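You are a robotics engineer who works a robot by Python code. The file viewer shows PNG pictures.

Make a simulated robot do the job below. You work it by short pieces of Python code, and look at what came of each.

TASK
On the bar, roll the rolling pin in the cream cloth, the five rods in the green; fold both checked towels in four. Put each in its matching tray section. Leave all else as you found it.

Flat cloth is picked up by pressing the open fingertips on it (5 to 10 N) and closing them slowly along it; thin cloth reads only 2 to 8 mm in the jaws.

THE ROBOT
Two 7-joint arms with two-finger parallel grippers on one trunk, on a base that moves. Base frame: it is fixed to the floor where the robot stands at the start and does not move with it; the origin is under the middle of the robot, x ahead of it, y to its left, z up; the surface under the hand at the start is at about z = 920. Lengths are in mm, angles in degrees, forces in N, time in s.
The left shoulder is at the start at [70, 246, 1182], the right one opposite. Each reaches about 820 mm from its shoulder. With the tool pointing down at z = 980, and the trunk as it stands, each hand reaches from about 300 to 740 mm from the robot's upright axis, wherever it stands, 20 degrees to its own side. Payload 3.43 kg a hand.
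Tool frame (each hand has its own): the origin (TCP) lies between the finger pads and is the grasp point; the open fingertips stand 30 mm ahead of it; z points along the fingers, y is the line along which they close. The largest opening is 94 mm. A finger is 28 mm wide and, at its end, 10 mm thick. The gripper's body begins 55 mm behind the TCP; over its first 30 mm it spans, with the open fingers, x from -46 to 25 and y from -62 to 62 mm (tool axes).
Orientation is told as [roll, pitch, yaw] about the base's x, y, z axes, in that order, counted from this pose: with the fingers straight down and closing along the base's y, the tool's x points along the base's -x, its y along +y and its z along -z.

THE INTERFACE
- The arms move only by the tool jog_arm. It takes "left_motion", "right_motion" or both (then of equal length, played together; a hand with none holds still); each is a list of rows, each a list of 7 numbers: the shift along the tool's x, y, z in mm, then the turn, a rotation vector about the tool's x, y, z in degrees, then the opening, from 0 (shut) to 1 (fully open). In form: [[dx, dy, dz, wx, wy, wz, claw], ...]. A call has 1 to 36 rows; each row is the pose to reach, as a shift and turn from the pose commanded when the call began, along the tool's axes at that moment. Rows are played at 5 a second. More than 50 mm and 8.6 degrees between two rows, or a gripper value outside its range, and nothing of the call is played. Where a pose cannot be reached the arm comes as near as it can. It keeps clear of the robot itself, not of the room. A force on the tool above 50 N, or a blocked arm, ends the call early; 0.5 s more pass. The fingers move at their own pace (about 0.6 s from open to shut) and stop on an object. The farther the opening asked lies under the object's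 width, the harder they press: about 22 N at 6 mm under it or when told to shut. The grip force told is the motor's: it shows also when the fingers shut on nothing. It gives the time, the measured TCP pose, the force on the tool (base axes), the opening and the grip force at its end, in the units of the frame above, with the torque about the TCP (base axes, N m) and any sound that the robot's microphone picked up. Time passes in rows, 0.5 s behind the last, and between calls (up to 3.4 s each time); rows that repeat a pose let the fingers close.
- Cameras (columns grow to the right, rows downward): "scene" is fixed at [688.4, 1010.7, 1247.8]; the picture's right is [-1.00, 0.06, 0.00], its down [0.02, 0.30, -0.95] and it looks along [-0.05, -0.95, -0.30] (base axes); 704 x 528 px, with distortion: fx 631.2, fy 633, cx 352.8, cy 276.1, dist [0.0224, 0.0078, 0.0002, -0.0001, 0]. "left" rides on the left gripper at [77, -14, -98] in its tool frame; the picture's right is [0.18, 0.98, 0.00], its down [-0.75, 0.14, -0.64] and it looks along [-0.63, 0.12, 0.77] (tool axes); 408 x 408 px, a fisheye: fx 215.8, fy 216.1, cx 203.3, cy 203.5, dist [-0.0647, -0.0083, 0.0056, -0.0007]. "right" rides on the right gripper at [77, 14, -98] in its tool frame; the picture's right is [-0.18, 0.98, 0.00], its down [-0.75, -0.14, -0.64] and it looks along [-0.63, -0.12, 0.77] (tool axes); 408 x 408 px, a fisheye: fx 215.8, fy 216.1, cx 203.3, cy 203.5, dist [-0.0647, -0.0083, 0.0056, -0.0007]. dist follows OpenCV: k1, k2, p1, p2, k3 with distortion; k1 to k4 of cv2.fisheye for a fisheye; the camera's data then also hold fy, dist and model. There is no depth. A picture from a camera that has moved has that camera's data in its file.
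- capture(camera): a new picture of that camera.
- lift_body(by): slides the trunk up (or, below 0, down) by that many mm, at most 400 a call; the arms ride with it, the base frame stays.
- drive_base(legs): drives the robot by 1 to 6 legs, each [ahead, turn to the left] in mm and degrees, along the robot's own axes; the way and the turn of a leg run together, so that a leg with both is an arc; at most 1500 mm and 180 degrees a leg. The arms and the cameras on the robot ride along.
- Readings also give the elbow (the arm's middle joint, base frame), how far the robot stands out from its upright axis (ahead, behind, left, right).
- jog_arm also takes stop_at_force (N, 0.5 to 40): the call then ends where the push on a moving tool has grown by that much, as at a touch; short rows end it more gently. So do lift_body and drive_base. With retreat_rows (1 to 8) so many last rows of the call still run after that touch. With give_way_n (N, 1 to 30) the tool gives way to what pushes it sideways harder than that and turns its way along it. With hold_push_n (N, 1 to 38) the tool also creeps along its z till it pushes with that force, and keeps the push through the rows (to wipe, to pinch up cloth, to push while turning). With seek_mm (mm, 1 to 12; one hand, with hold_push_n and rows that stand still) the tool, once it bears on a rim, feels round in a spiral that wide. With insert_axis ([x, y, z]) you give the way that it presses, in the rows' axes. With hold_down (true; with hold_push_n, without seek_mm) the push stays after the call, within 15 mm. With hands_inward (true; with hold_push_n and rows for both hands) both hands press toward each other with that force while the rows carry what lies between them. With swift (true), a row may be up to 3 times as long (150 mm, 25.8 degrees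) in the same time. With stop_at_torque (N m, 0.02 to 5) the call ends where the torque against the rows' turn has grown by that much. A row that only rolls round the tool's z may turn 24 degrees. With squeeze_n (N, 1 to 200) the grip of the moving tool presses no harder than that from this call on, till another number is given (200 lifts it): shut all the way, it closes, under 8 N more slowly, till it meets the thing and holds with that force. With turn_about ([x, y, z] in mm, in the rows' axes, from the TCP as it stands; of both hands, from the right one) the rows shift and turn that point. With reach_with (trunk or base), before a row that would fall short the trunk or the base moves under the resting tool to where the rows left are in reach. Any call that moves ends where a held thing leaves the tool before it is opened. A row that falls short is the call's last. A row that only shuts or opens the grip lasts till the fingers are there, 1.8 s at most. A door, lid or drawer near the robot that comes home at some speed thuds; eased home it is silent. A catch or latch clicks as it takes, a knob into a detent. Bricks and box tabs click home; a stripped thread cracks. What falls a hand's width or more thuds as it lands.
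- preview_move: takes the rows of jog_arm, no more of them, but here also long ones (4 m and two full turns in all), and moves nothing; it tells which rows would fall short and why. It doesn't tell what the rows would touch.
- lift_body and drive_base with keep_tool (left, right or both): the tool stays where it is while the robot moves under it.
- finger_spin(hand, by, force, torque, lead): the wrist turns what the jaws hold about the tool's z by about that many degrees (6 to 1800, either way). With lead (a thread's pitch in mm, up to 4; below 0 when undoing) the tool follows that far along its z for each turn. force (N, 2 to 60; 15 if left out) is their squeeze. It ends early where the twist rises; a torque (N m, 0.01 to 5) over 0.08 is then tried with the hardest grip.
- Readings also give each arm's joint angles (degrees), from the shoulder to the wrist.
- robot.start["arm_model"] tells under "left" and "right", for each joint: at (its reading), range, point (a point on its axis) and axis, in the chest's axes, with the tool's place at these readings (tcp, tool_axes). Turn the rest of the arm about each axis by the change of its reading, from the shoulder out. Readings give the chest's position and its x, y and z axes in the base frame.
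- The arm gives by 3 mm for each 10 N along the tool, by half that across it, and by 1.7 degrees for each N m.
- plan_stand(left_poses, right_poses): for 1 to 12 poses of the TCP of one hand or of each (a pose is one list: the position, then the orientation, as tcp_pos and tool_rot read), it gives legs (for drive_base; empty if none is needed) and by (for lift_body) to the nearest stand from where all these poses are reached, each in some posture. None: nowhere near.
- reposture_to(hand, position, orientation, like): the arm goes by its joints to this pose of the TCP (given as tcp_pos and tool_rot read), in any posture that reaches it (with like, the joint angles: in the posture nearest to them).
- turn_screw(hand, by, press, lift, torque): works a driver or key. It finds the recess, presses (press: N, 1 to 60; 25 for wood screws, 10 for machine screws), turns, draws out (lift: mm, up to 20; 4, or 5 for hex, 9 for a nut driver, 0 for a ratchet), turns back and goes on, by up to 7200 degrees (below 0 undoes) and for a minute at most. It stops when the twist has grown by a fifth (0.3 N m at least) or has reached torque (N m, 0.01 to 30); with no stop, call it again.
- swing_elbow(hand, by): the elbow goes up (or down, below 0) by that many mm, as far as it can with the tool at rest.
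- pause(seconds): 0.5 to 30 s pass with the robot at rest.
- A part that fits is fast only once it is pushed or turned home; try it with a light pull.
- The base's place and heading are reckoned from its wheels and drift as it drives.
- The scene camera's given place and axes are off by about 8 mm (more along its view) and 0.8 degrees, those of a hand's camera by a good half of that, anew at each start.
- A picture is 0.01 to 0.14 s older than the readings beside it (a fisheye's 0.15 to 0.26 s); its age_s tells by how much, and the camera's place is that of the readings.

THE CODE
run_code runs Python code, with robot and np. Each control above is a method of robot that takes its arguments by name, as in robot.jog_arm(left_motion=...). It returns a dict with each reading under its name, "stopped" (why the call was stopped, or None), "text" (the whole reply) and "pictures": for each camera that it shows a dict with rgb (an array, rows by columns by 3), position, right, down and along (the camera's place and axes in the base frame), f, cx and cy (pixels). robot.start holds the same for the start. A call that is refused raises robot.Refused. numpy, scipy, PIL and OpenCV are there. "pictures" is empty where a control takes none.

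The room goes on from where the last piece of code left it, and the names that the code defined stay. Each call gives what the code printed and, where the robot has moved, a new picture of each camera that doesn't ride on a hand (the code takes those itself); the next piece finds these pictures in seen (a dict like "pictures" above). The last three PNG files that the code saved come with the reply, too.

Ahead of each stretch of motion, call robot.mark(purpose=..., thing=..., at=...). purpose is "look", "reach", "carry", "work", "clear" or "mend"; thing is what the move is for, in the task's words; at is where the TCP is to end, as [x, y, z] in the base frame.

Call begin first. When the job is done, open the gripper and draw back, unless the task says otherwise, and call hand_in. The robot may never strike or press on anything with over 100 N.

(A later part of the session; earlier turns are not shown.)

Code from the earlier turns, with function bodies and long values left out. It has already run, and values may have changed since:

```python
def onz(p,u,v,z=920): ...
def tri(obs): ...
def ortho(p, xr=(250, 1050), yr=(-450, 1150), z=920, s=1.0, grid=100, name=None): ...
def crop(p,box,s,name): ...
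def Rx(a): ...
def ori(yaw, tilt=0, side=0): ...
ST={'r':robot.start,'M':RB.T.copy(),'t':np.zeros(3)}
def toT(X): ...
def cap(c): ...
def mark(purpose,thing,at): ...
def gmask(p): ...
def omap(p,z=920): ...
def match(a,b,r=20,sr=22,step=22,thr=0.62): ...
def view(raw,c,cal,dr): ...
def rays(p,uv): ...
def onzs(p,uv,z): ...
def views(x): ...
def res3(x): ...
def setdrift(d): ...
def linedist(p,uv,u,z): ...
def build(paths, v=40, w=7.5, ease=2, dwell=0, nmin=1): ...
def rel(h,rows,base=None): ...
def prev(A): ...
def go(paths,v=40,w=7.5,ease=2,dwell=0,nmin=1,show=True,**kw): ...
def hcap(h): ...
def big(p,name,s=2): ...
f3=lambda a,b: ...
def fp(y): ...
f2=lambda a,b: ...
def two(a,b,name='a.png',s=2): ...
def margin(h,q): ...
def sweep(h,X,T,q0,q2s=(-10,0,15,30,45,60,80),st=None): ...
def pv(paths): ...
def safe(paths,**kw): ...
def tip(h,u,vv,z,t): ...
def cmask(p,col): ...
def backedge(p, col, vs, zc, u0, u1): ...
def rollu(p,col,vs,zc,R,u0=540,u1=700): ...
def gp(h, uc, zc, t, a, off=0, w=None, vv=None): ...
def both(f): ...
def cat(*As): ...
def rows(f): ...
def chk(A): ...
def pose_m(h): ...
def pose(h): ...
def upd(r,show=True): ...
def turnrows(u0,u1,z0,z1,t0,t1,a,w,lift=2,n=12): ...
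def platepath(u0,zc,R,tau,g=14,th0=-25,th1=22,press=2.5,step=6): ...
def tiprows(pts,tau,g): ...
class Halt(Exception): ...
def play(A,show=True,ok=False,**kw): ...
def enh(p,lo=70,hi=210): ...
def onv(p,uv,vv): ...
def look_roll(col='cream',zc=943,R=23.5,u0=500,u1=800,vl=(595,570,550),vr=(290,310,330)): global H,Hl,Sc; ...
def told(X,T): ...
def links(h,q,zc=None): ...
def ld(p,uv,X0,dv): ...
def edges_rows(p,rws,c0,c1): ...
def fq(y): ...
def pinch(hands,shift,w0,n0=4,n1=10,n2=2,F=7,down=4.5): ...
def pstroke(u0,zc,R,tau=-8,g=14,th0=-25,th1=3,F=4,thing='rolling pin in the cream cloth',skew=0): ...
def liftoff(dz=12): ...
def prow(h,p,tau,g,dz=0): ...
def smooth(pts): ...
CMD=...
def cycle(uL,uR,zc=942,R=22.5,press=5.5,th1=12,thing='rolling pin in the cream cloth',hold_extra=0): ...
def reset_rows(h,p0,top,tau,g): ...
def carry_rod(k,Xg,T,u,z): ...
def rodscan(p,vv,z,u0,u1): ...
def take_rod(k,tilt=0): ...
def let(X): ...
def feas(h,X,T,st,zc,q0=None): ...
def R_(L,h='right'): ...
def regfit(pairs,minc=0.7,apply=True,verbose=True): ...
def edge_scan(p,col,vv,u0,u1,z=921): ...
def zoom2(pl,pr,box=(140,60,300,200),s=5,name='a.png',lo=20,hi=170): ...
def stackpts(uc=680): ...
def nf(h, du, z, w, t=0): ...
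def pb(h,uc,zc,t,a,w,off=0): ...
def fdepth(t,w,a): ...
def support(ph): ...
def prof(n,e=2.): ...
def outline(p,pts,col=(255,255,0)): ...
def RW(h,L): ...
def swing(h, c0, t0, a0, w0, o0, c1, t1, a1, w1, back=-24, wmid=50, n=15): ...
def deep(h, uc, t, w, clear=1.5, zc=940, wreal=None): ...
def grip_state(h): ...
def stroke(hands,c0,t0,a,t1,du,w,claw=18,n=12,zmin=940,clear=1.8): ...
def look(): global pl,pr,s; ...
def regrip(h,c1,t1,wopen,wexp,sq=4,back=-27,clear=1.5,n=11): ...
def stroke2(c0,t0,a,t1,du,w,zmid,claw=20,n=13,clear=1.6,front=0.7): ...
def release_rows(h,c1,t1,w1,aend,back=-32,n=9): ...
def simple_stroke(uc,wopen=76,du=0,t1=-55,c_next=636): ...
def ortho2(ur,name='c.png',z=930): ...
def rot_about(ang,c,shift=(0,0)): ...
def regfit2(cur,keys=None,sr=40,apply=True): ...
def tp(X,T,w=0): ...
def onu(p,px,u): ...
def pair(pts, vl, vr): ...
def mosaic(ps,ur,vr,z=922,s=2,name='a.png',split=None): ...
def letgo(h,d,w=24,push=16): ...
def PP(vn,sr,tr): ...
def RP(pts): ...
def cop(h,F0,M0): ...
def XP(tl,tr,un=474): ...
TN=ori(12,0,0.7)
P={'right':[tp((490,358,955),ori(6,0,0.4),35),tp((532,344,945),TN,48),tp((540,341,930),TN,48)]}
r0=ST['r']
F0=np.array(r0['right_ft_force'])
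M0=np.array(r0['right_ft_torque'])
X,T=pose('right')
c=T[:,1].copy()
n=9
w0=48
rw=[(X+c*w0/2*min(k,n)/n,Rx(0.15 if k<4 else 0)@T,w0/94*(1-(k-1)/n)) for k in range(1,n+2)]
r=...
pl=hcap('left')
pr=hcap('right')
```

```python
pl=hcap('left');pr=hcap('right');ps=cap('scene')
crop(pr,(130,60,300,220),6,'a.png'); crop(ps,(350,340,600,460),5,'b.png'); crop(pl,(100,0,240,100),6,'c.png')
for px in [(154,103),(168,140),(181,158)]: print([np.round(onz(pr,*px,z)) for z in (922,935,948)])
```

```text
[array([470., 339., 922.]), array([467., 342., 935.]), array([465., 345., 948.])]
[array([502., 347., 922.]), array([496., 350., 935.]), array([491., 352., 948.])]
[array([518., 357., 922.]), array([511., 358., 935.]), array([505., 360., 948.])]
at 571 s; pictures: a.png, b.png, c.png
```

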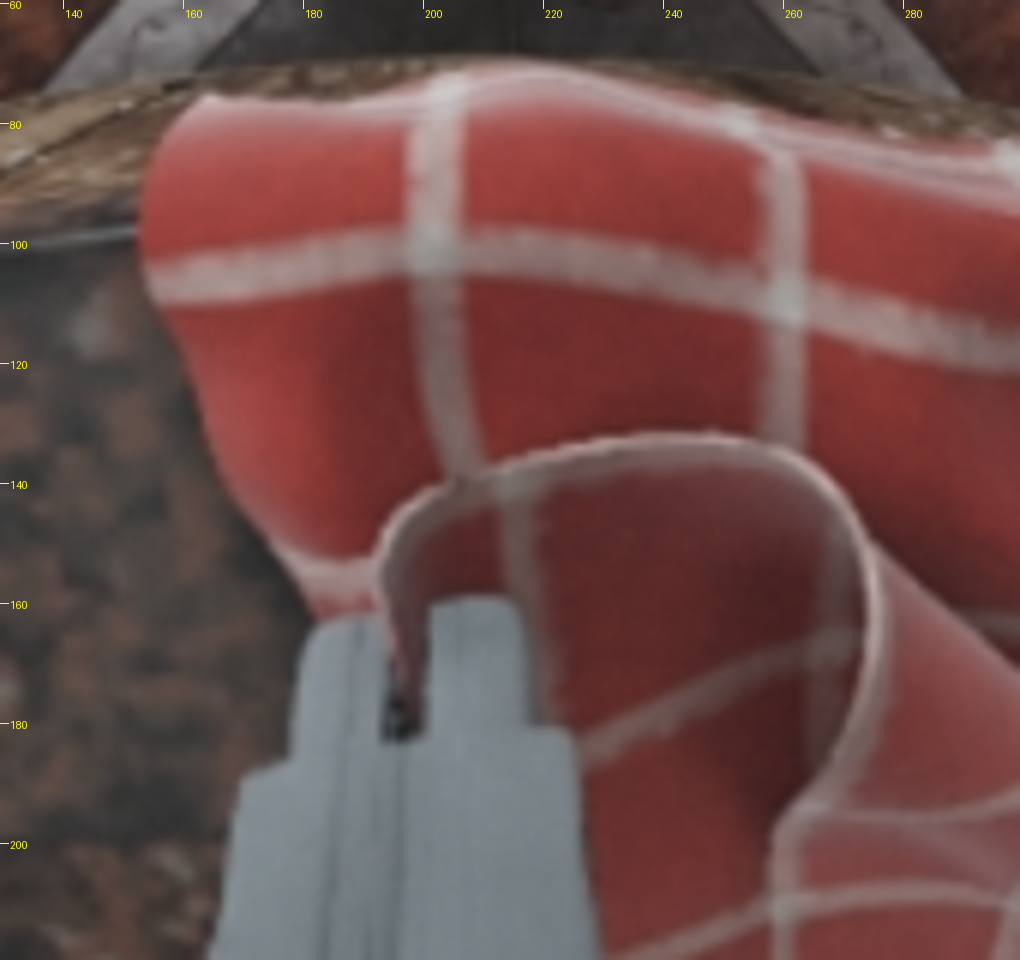

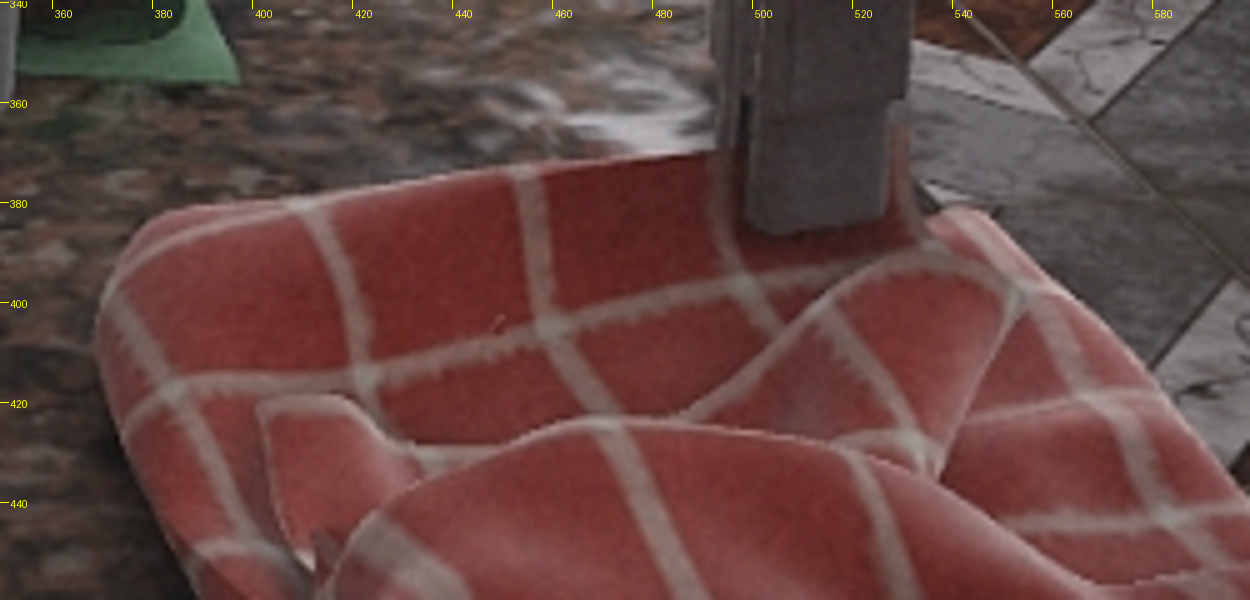

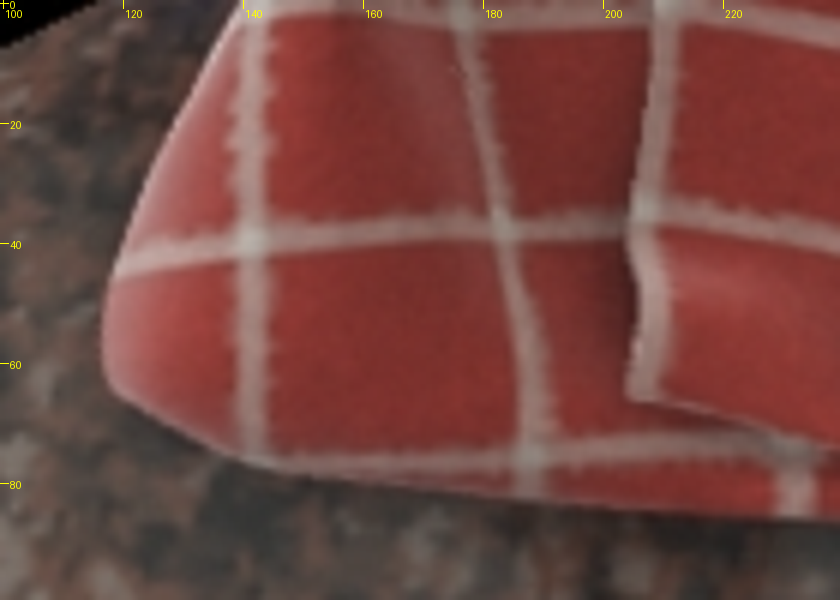

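```python
pr0=pr
r=safe({'right':[tp((482,384,953),ori(4,0),0)]},v=16,ease=1,show=False); print(r['right_grip_width'])
pl=hcap('left');pr=hcap('right'); two(pr0,pr,'a.png')
mosaic([pr0,pr],(420,560),(290,520),z=922,s=4,name='b.png')
```

```text
['stops so far: 3, the hardest at 62 N']
3.0
at 573 s; pictures: scene, a.png, b.png
```

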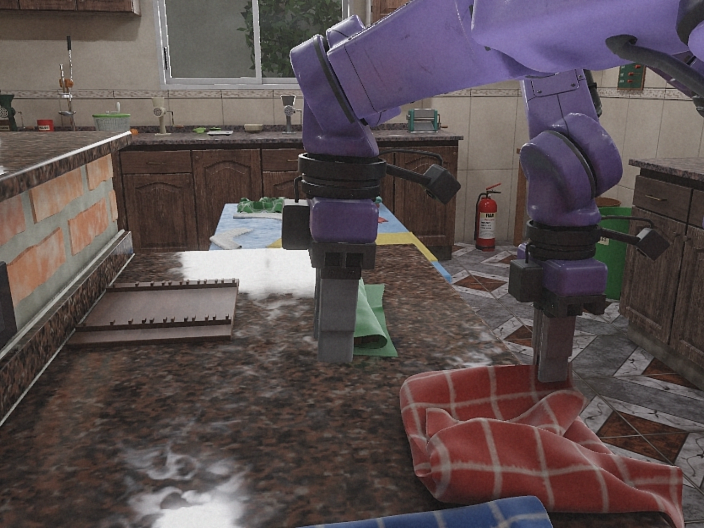

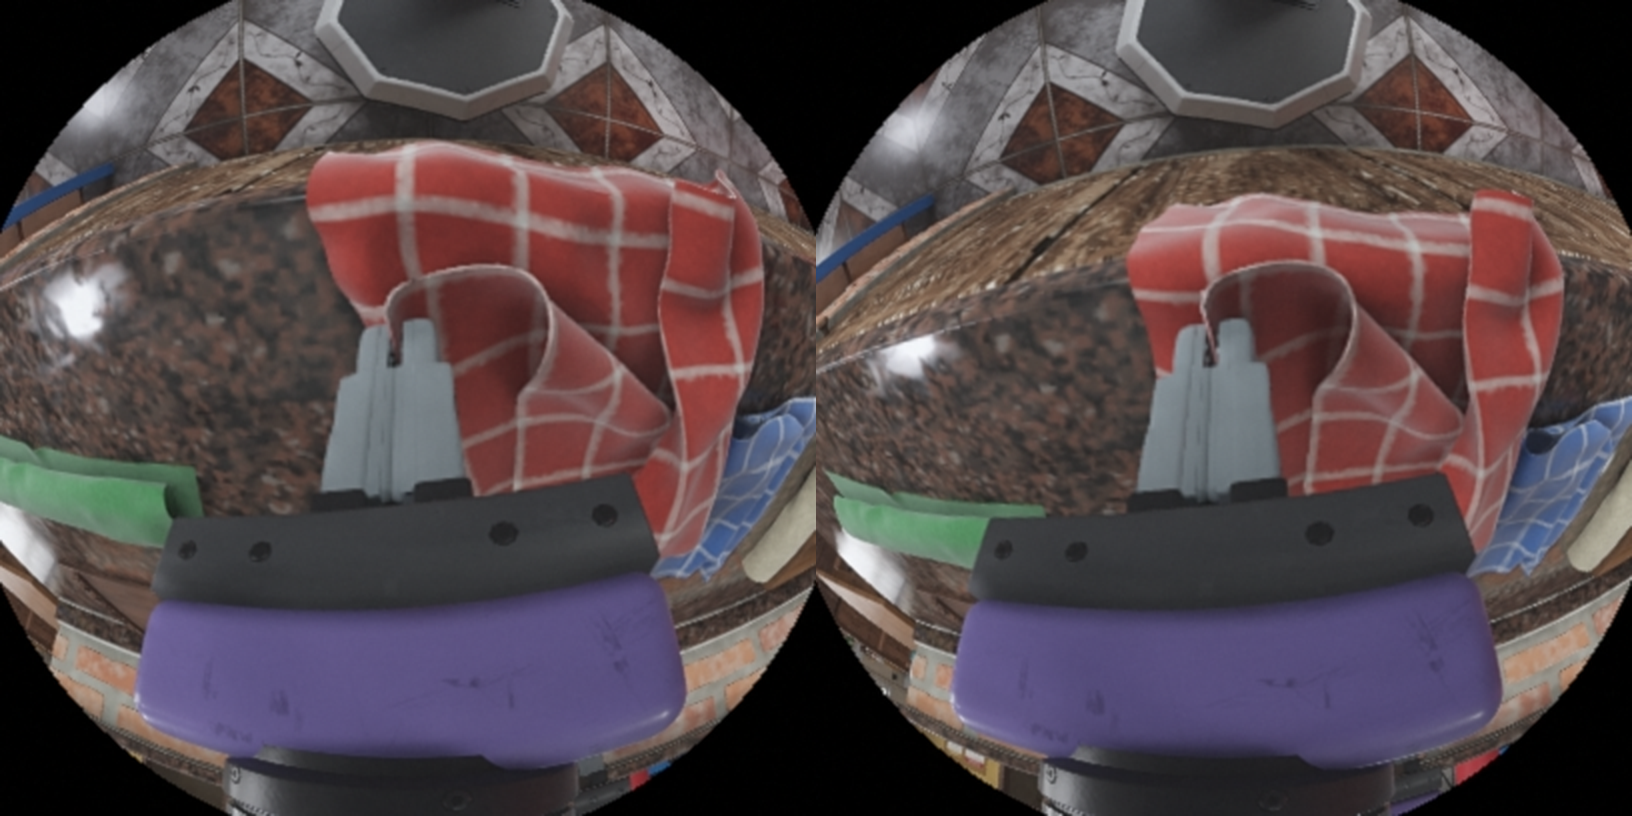

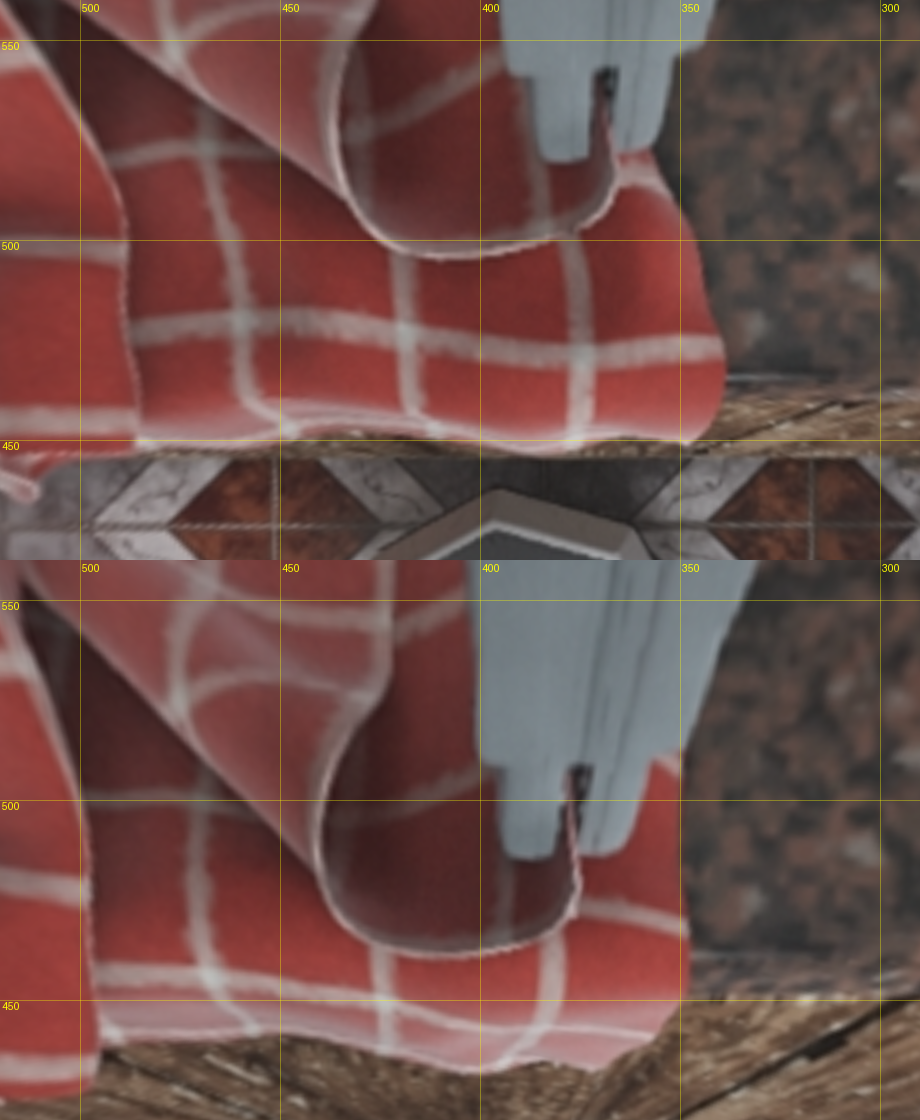

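```python
pl=hcap('left');pr=hcap('right');ps=cap('scene')
crop(pl,(100,0,350,130),5,'a.png'); crop(ps,(380,350,700,528),4,'b.png'); crop(pr,(200,80,390,300),5,'c.png')
print(pl['position'],pose('left')[0])
```

```text
[ 627.62  436.71 1150.68] [ 712.91  454.48 1059.5 ]
at 574 s; pictures: a.png, b.png, c.png
```

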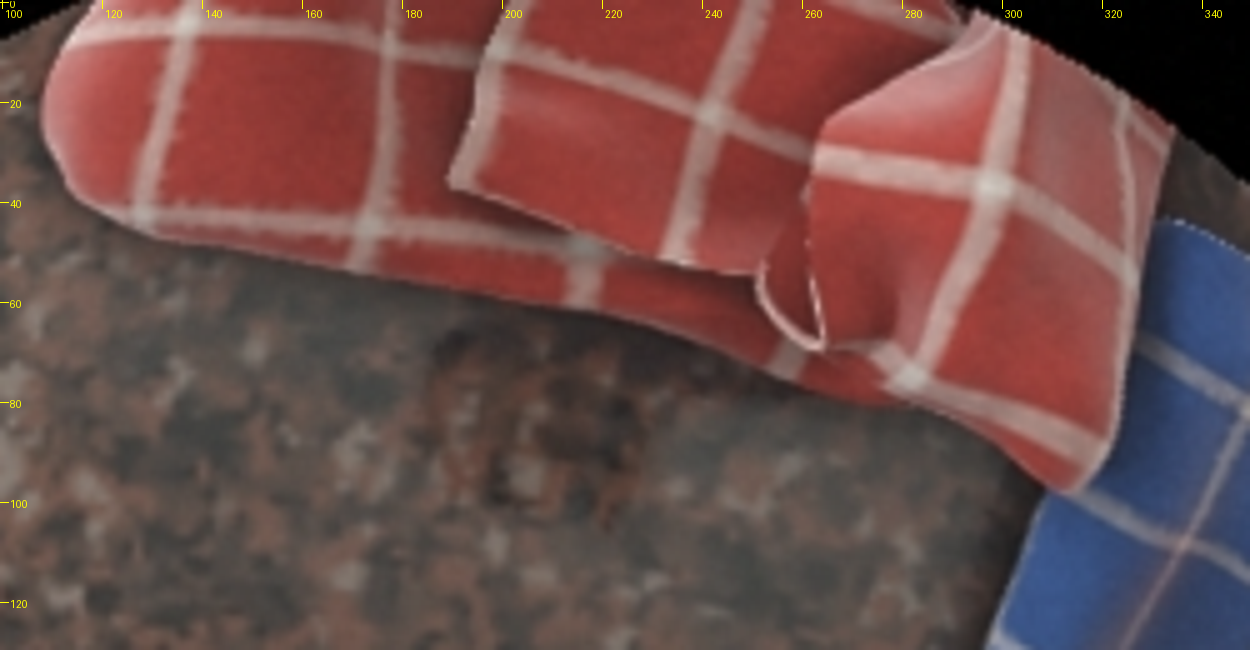

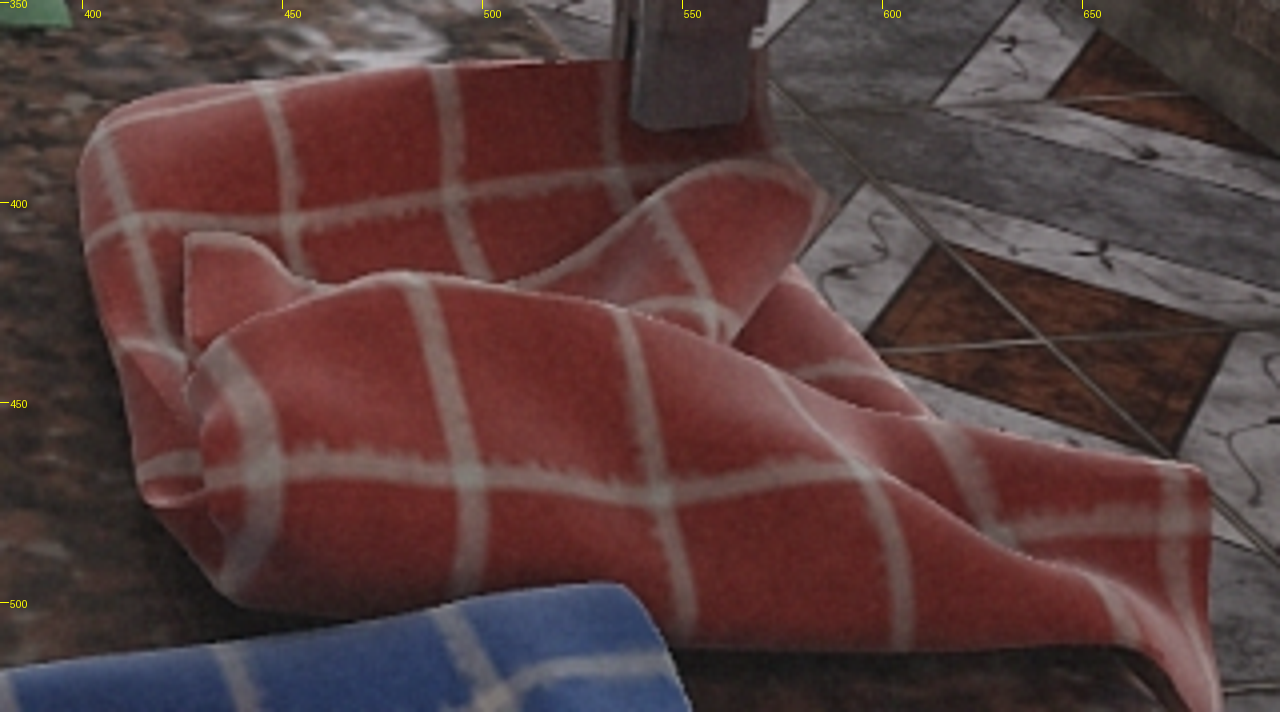

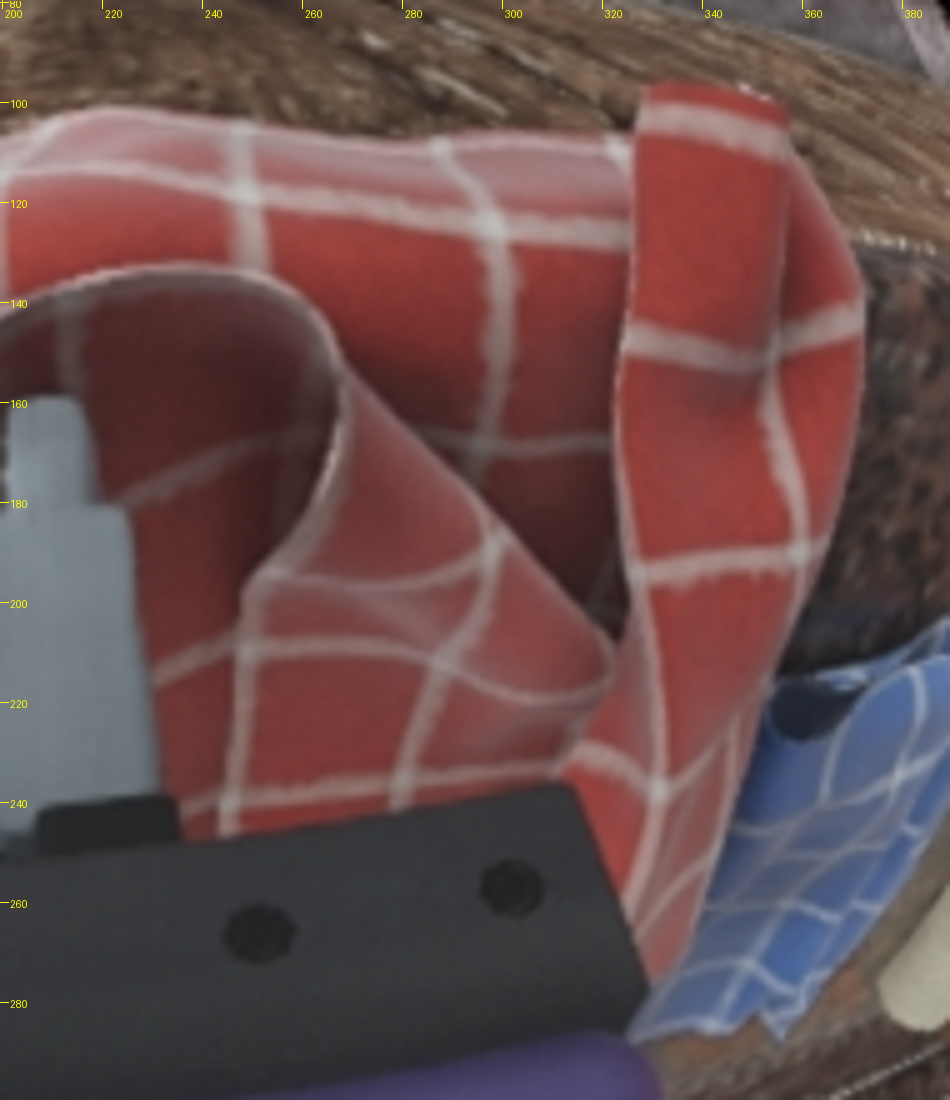

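```python
print(tri([(pl,189.5,36.5),(ps,426,408)]))
print(tri([(pl,198.5,9.5),(pr,244,239.5)]))
print(tri([(pl,241.5,23),(pr,280,235)]))
print(onz(pl,235,52,930),onz(pl,251,54,935),onz(pl,217,60,932),onz(pl,262,30,955))
ortho(pl,(540,680),(340,600),z=930,s=5,grid=20,name='a.png')
for yaw in(-90,-100):
    T=ori(yaw); print(pv({'left':[tp((660,458,1010),ori(-50)),tp((598,458,990),T),tp((598,458,930),T)]}))
```

```text
(array([621.81, 420.75, 945.82]), [array([-0.3,  0.5]), array([0.6, 0. ])])
(array([586.37, 420.1 , 927.59]), [array([-1.8, -0. ]), array([ 1.5, -0.4])])
(array([592.23, 464.92, 922.4 ]), [array([-1.3, -0.1]), array([ 1.1, -0.2])])
[628.96 466.27 930.  ] [626.42 481.13 935.  ] [642.26 450.89 932.  ] [598.09 480.84 955.  ]
every row is in reach
every row is in reach
at 574 s; pictures: scene, a.png
```

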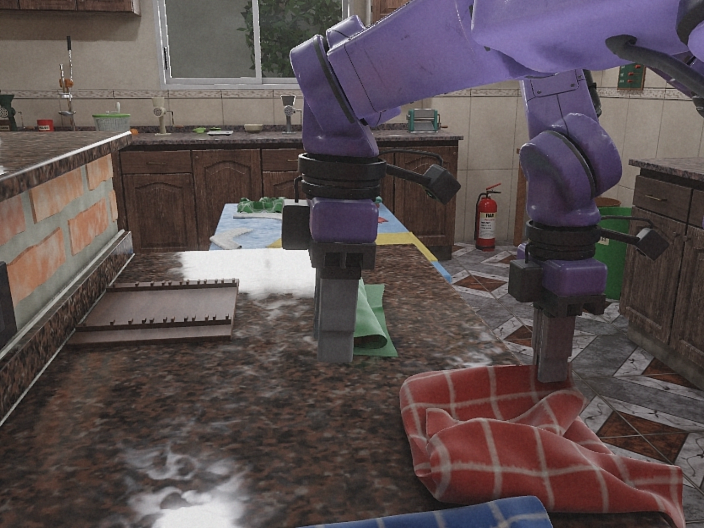

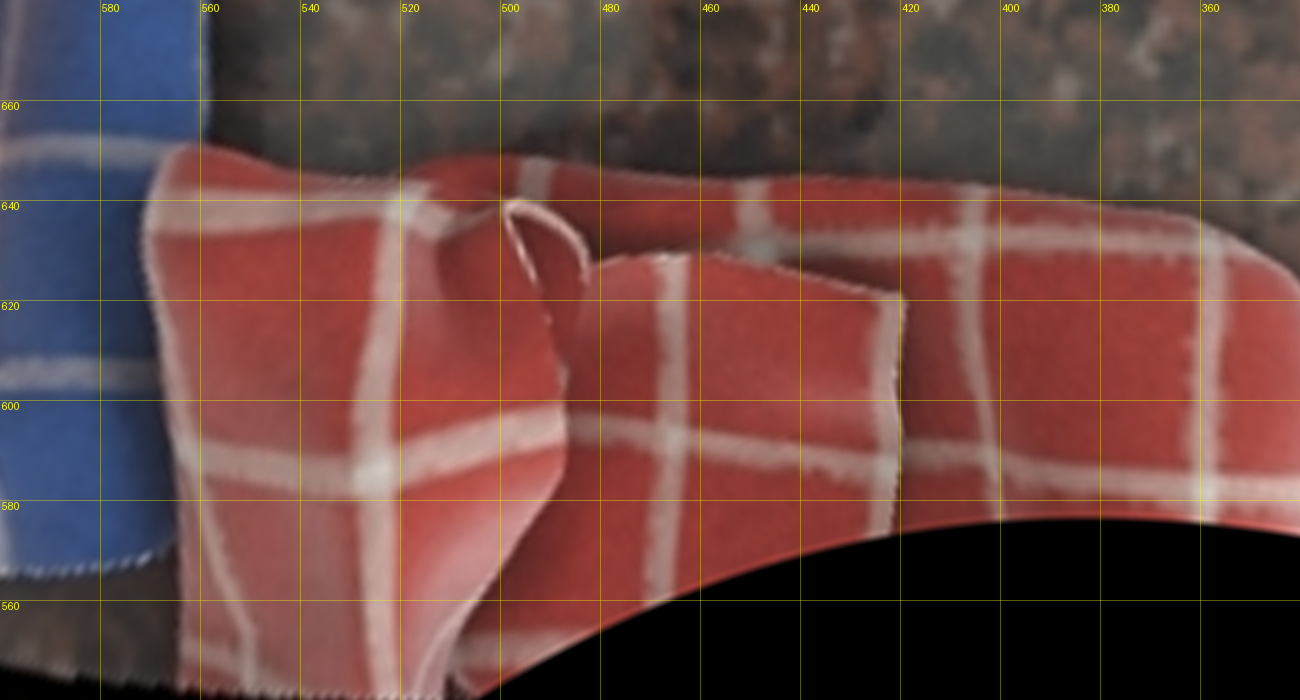

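```python
TL_=ori(-90); TN=ori(4,-10)
P={'left':[tp((655,445,1000),ori(-55),40),tp((604,435,975),ori(-85),40),tp((597,434,948),TL_,40)],
   'right':[tp((482,384,953),ori(4,-6),0),tp((482,384,953),TN,0),tp((482,384,953),TN,0)]}
A=build(P,v=[30,30,16],ease=1); print(len(A['left']))
if chk(A):
    mark('mend','red checked towel',A['left'][-1][0])
    r=play(A,show=False)
    pl=hcap('left');pr=hcap('right'); two(pl,pr,'a.png')
    ortho(pl,(540,680),(380,520),z=935,s=6,grid=20,name='b.png')
```

```text
15
   ['stops so far: 3, the hardest at 62 N']
at 577 s; pictures: scene, a.png, b.png
```

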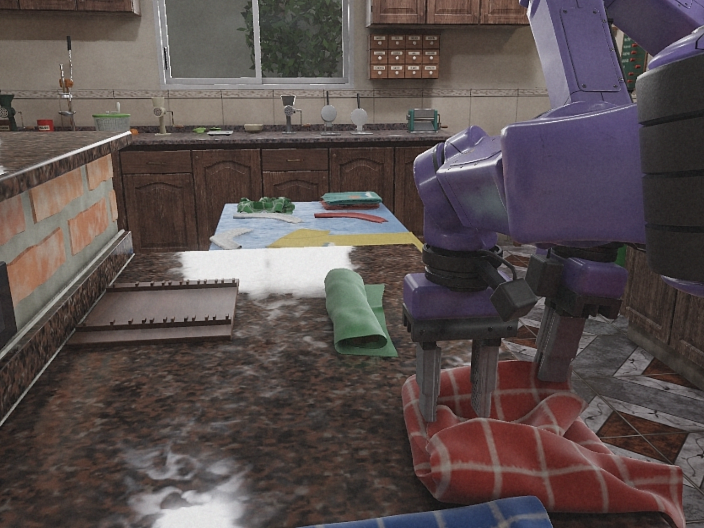

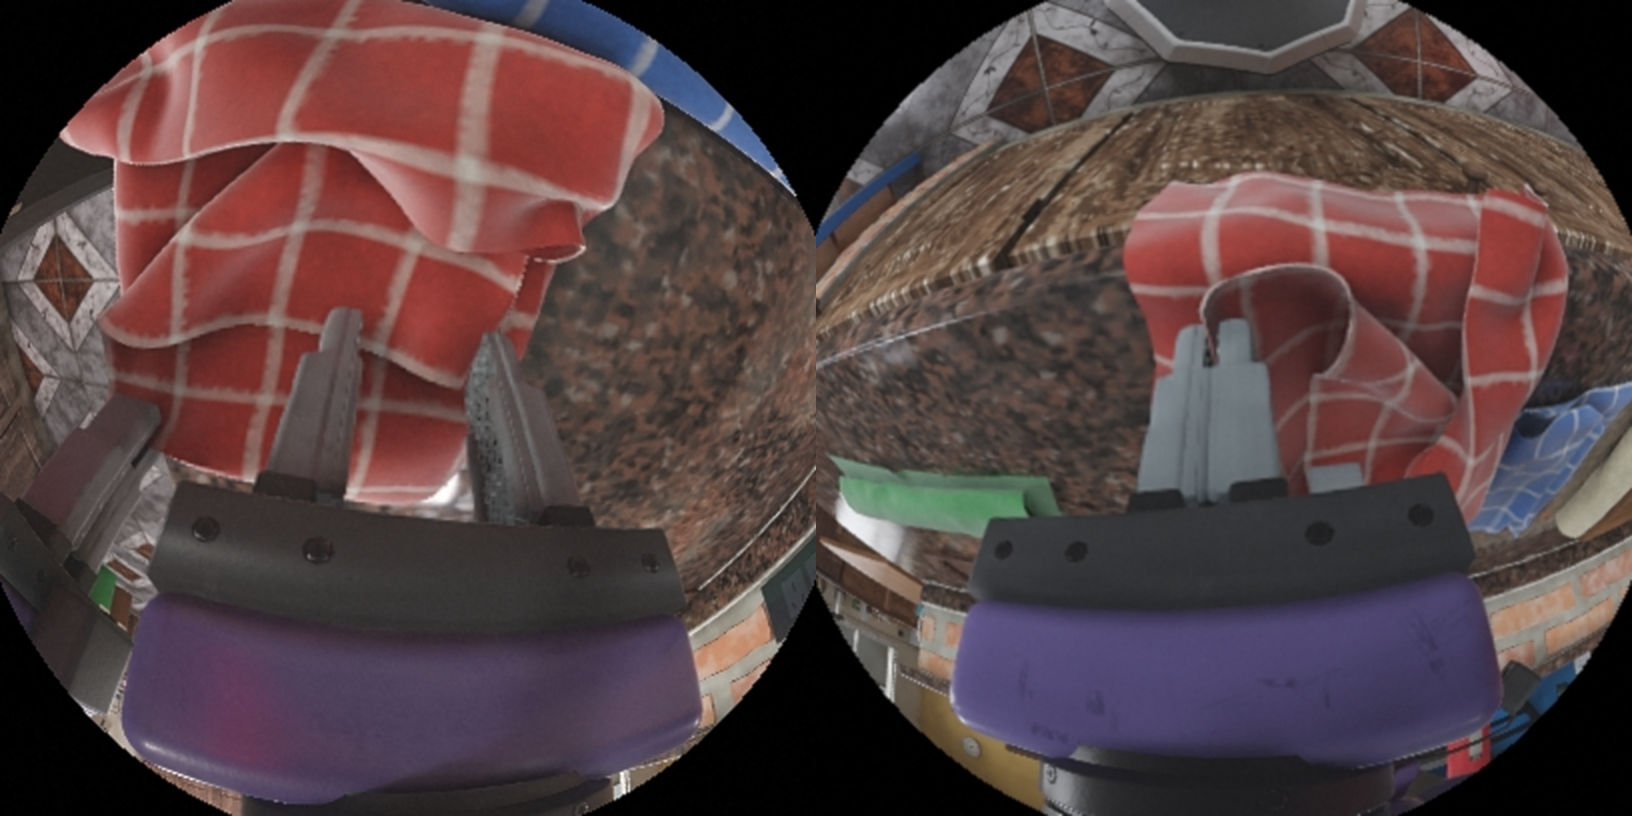

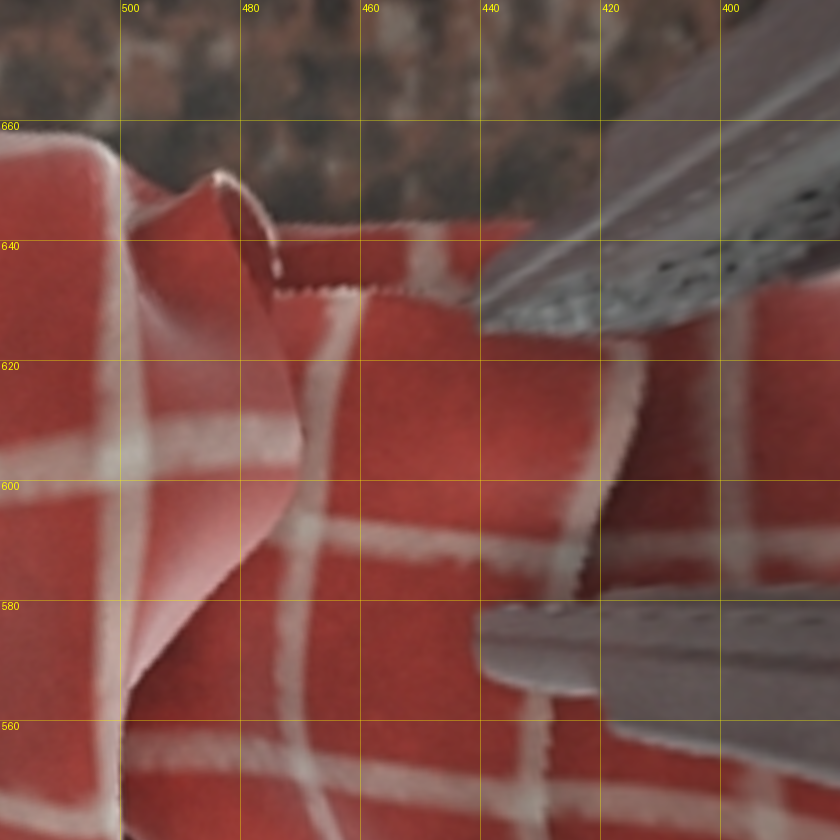

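```python
r0=ST['r']; F0l=np.array(r0['left_ft_force']); M0l=np.array(r0['left_ft_torque'])
mark('mend','red checked towel',(590,437,955))
X=tp((590,437,926.5),TL_)[0]; n=8; w0=40
rw=[(X+[0,0,22],TL_,w0/94),(X+[0,0,10],TL_,w0/94)]+[(X,TL_,w0/94)]*4+[(X,TL_,w0/94*(1-k/n)) for k in range(1,n+1)]
r=play({'left':rw+[rw[-1]]*2},show=False,hold_push_n=7); cop('left',F0l,M0l)
CMD['left']=None
if r['left_grip_width']>1.2:
    r=safe({'left':[tp((592,432,975),ori(-78),0)]},v=18,ease=1,show=False); print(r['left_grip_width'])
pl=hcap('left');pr=hcap('right'); two(pl,pr,'a.png')
```

```text
['stops so far: 3, the hardest at 62 N']
left F [-0.2 -0.6  5.2] cop v,u [-5.7 -8.8] [589.12 436.97 954.  ] 2.6 0.3
   ['stops so far: 3, the hardest at 62 N']
2.6
at 583 s; pictures: scene, a.png
```

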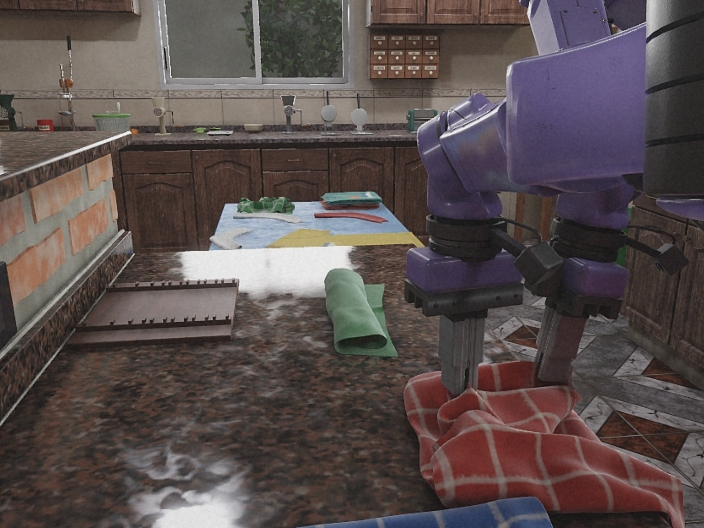

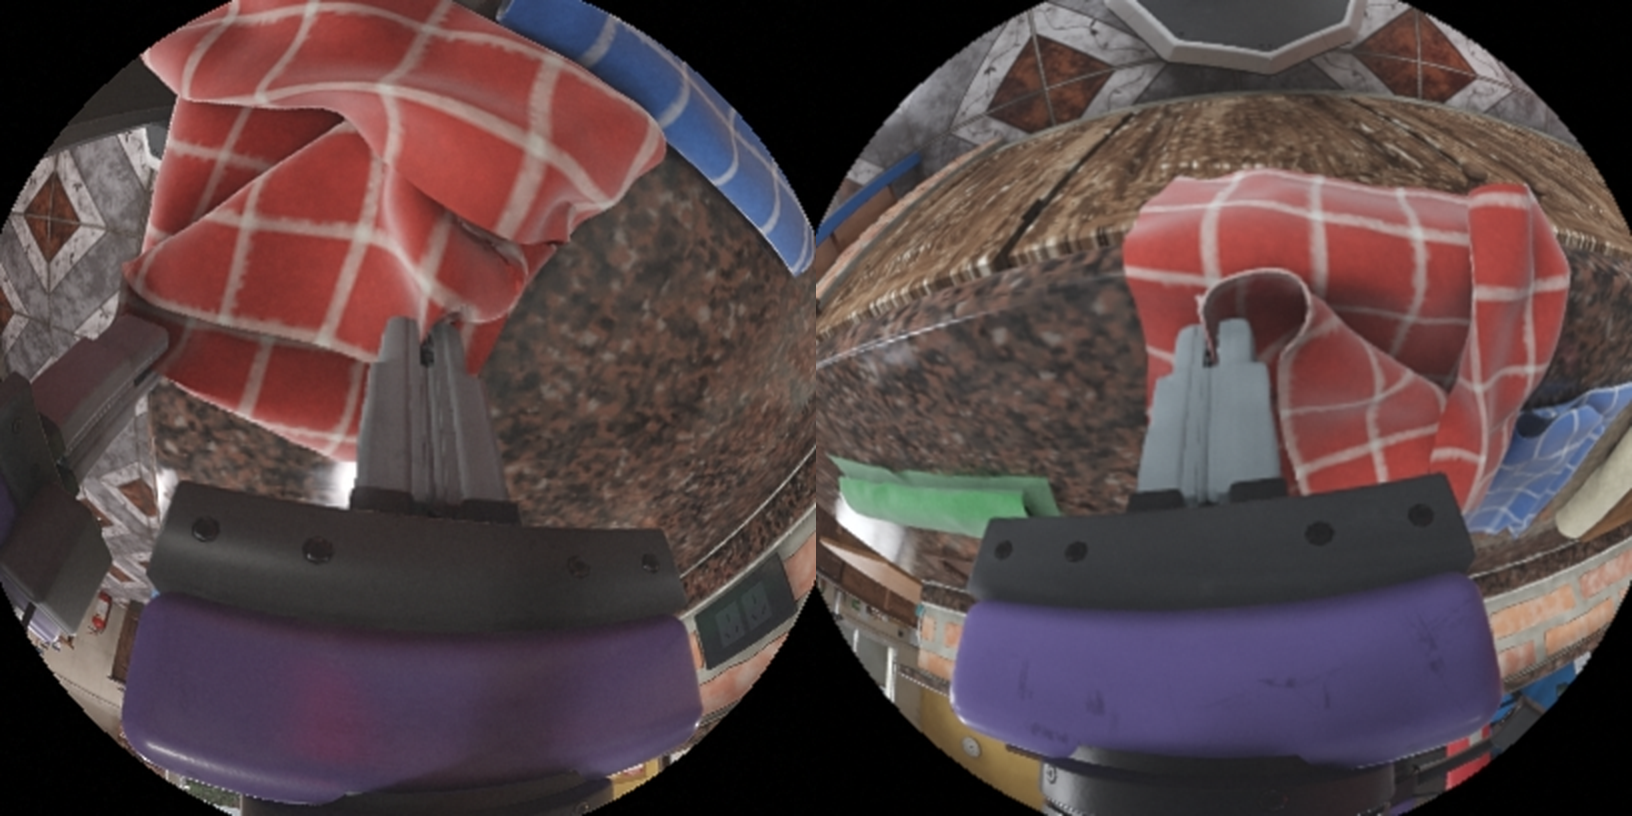

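```python
def HP(uh,tl,tr,vc=411,z=1372):
    L=[((598,465,1090),ori(-45,tl*0.2)),((570,vc+98,1240),ori(-8,tl*0.6)),((520,vc+104,1365),ori(0,tl)),((uh,vc+104,z),ori(0,tl))]
    R=[((515,335,1085),ori(4,-10)),((530,vc-98,1238),ori(2,tr*0.7)),((510,vc-104,1362),ori(0,tr)),((uh,vc-104,z-5),ori(0,tr))]
    L2=[((uh,vc+104,1290),ori(0,tl)),((600,vc+104,1235),ori(0,-15)),((713,vc+104,1117),ori(0,-8)),((600,vc+104,1060),ori(0,0)),((470,vc+104,980),ori(0,10)),((445,vc+104,945),ori(0,15))]
    R2=[((a[0][0],vc-104,a[0][2]-5),ori(0,t)) for a,t in zip(L2,(tr,-15,-10,-5,0,0))]
    return {'left':[tp(*a,0) for a in L],'right':[tp(*a,0) for a in R]},{'left':[tp(*a,0) for a in L2],'right':[tp(*a,0) for a in R2]}
for uh,tl,tr in((440,-20,-20),(440,-10,-15),(440,0,-10),(440,-30,-30)):
    P,P2=HP(uh,tl,tr); A=build({h:P[h]+P2[h] for h in P},v=40); print(uh,tl,tr,len(A['left']),prev(A)[:420]); print('   first part:',prev(build(P,v=35))[:200])
```

```text
440 -20 -20 38 left hand would fall short: row 16 (row 16: the arm would meet the robot's body; short by 7.0 mm and 0.0 degrees; another posture of the arm reaches the last pose; with reach_with the robot looks for a place from which the rows are in reach)
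   first part: left hand would fall short: row 18 (row 18: the arm would meet the robot's body; short by 6.0 mm and 0.0 degrees; the last pose is in reach with the trunk moved by -50.0 mm; with reach_with the robot 
440 -10 -15 37 every row is in reach
   first part: every row is in reach
440 0 -10 37 every row is in reach
   first part: every row is in reach
440 -30 -30 38 left hand would fall short: row 16, 17 (row 16: the arm would meet the robot's body; short by 36.0 mm and 0.0 degrees; another posture of the arm reaches the last pose; with reach_with the robot looks for a place from which the rows are in reach)
   first part: left hand would fall short: row 17, 18 (row 17: the arm would meet the robot's body; short by 23.0 mm and 0.0 degrees; no clear posture reaches the last pose from here; it does with the base 100.0 mm
at 584 s; pictures: scene
```

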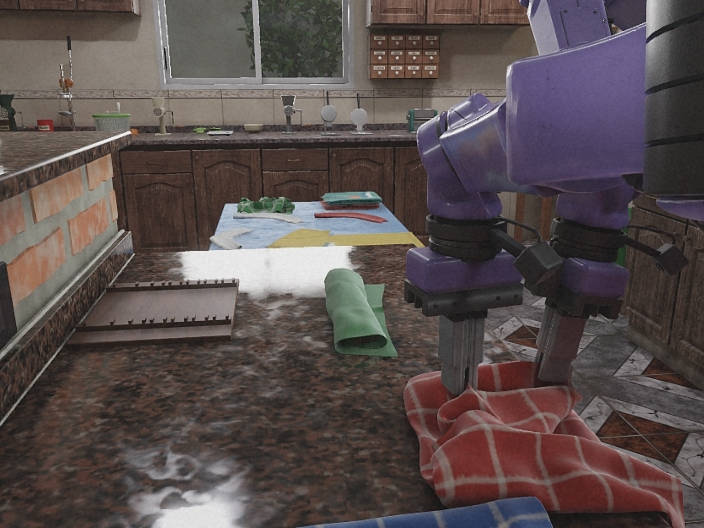

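```python
for uh in(432,440):
    P,P2=HP(uh,-2,-8); t=prev(build({h:P[h]+P2[h] for h in P},v=40)); print(uh,t[:200])
    if t.strip()=='every row is in reach': break
A=build(P,v=[28,32,26,14],ease=2); print(len(A['left']))
if chk(A):
    mark('mend','red checked towel',A['left'][-1][0])
    r=play(A,show=False); print(r['left_grip_width'],r['right_grip_width'],r['left_joint angles'],r['right_joint angles'])
    pl=hcap('left');pr=hcap('right'); two(pl,pr,'a.png')
```

```text
432 every row is in reach
24
   ['stops so far: 3, the hardest at 62 N']
2.8 4.4 [162.1, 42.0, 83.6, 110.5, 25.9, -135.8, 143.9] [155.4, 36.0, 85.8, 106.1, 9.5, -125.4, 104.6]
at 589 s; pictures: scene, a.png
```

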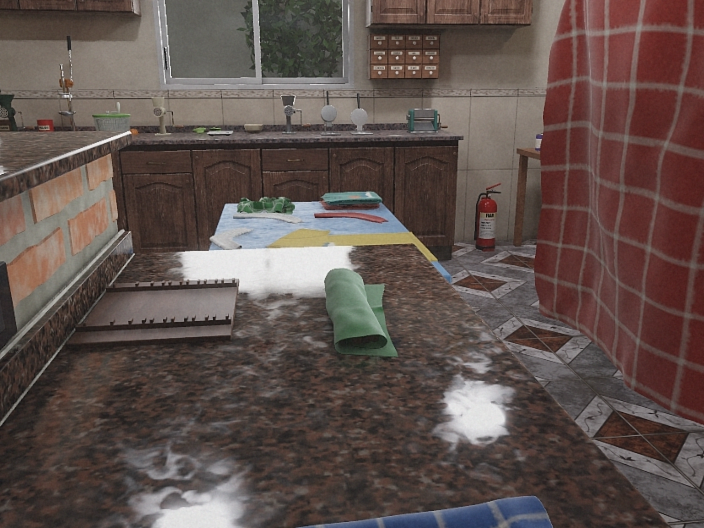

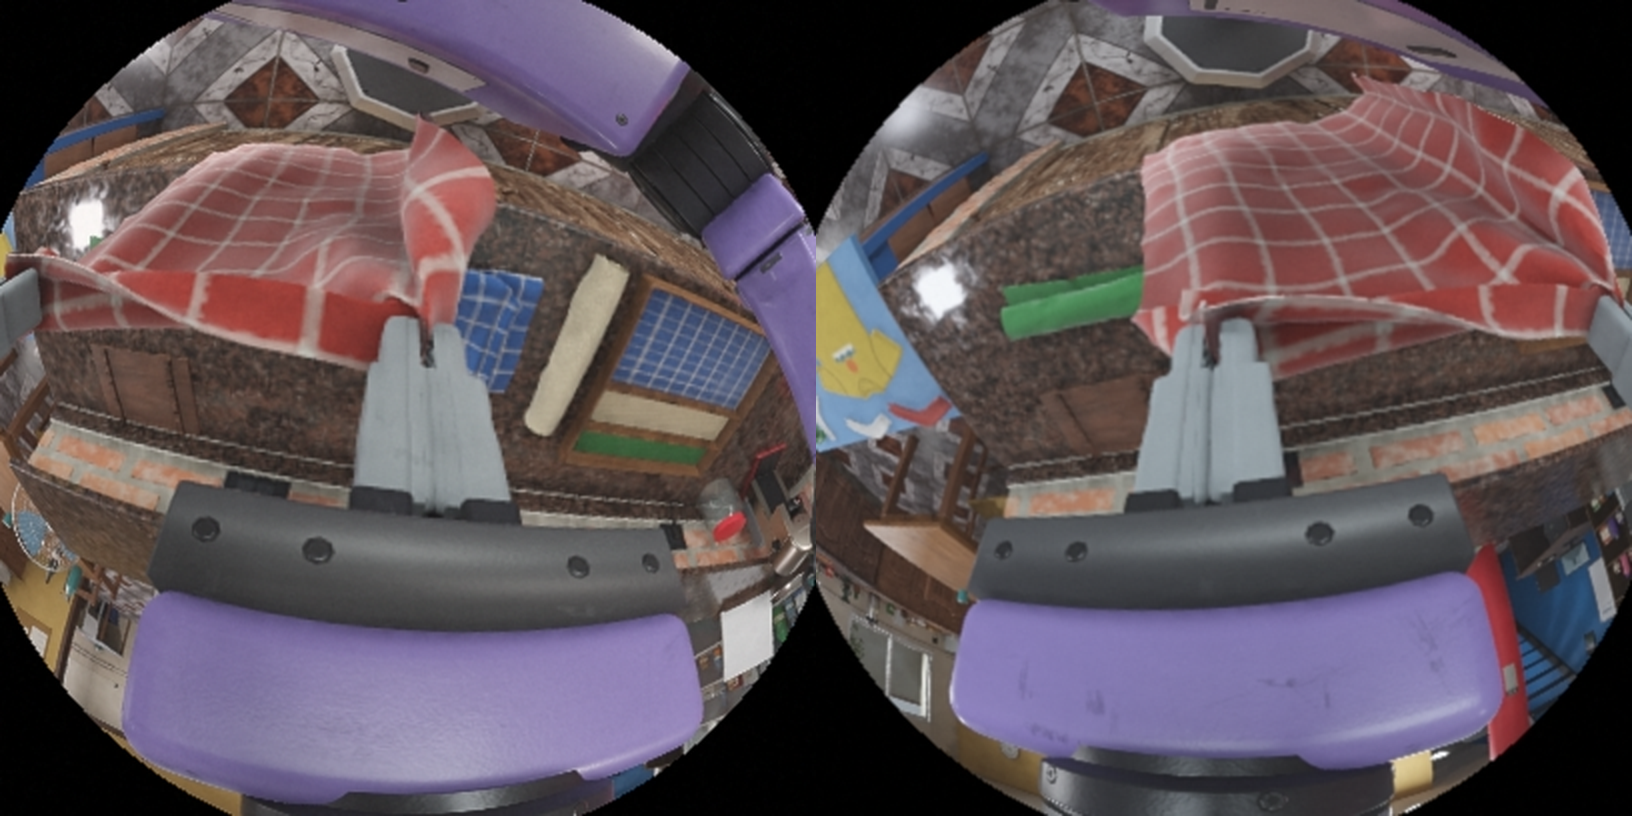

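```python
pl=hcap('left');pr=hcap('right');ps=cap('scene')
crop(pl,(60,40,260,190),6,'a.png'); crop(pr,(150,25,350,175),6,'b.png'); crop(ps,(510,250,704,440),5,'c.png')
```

```text
at 592 s; pictures: a.png, b.png, c.png
```

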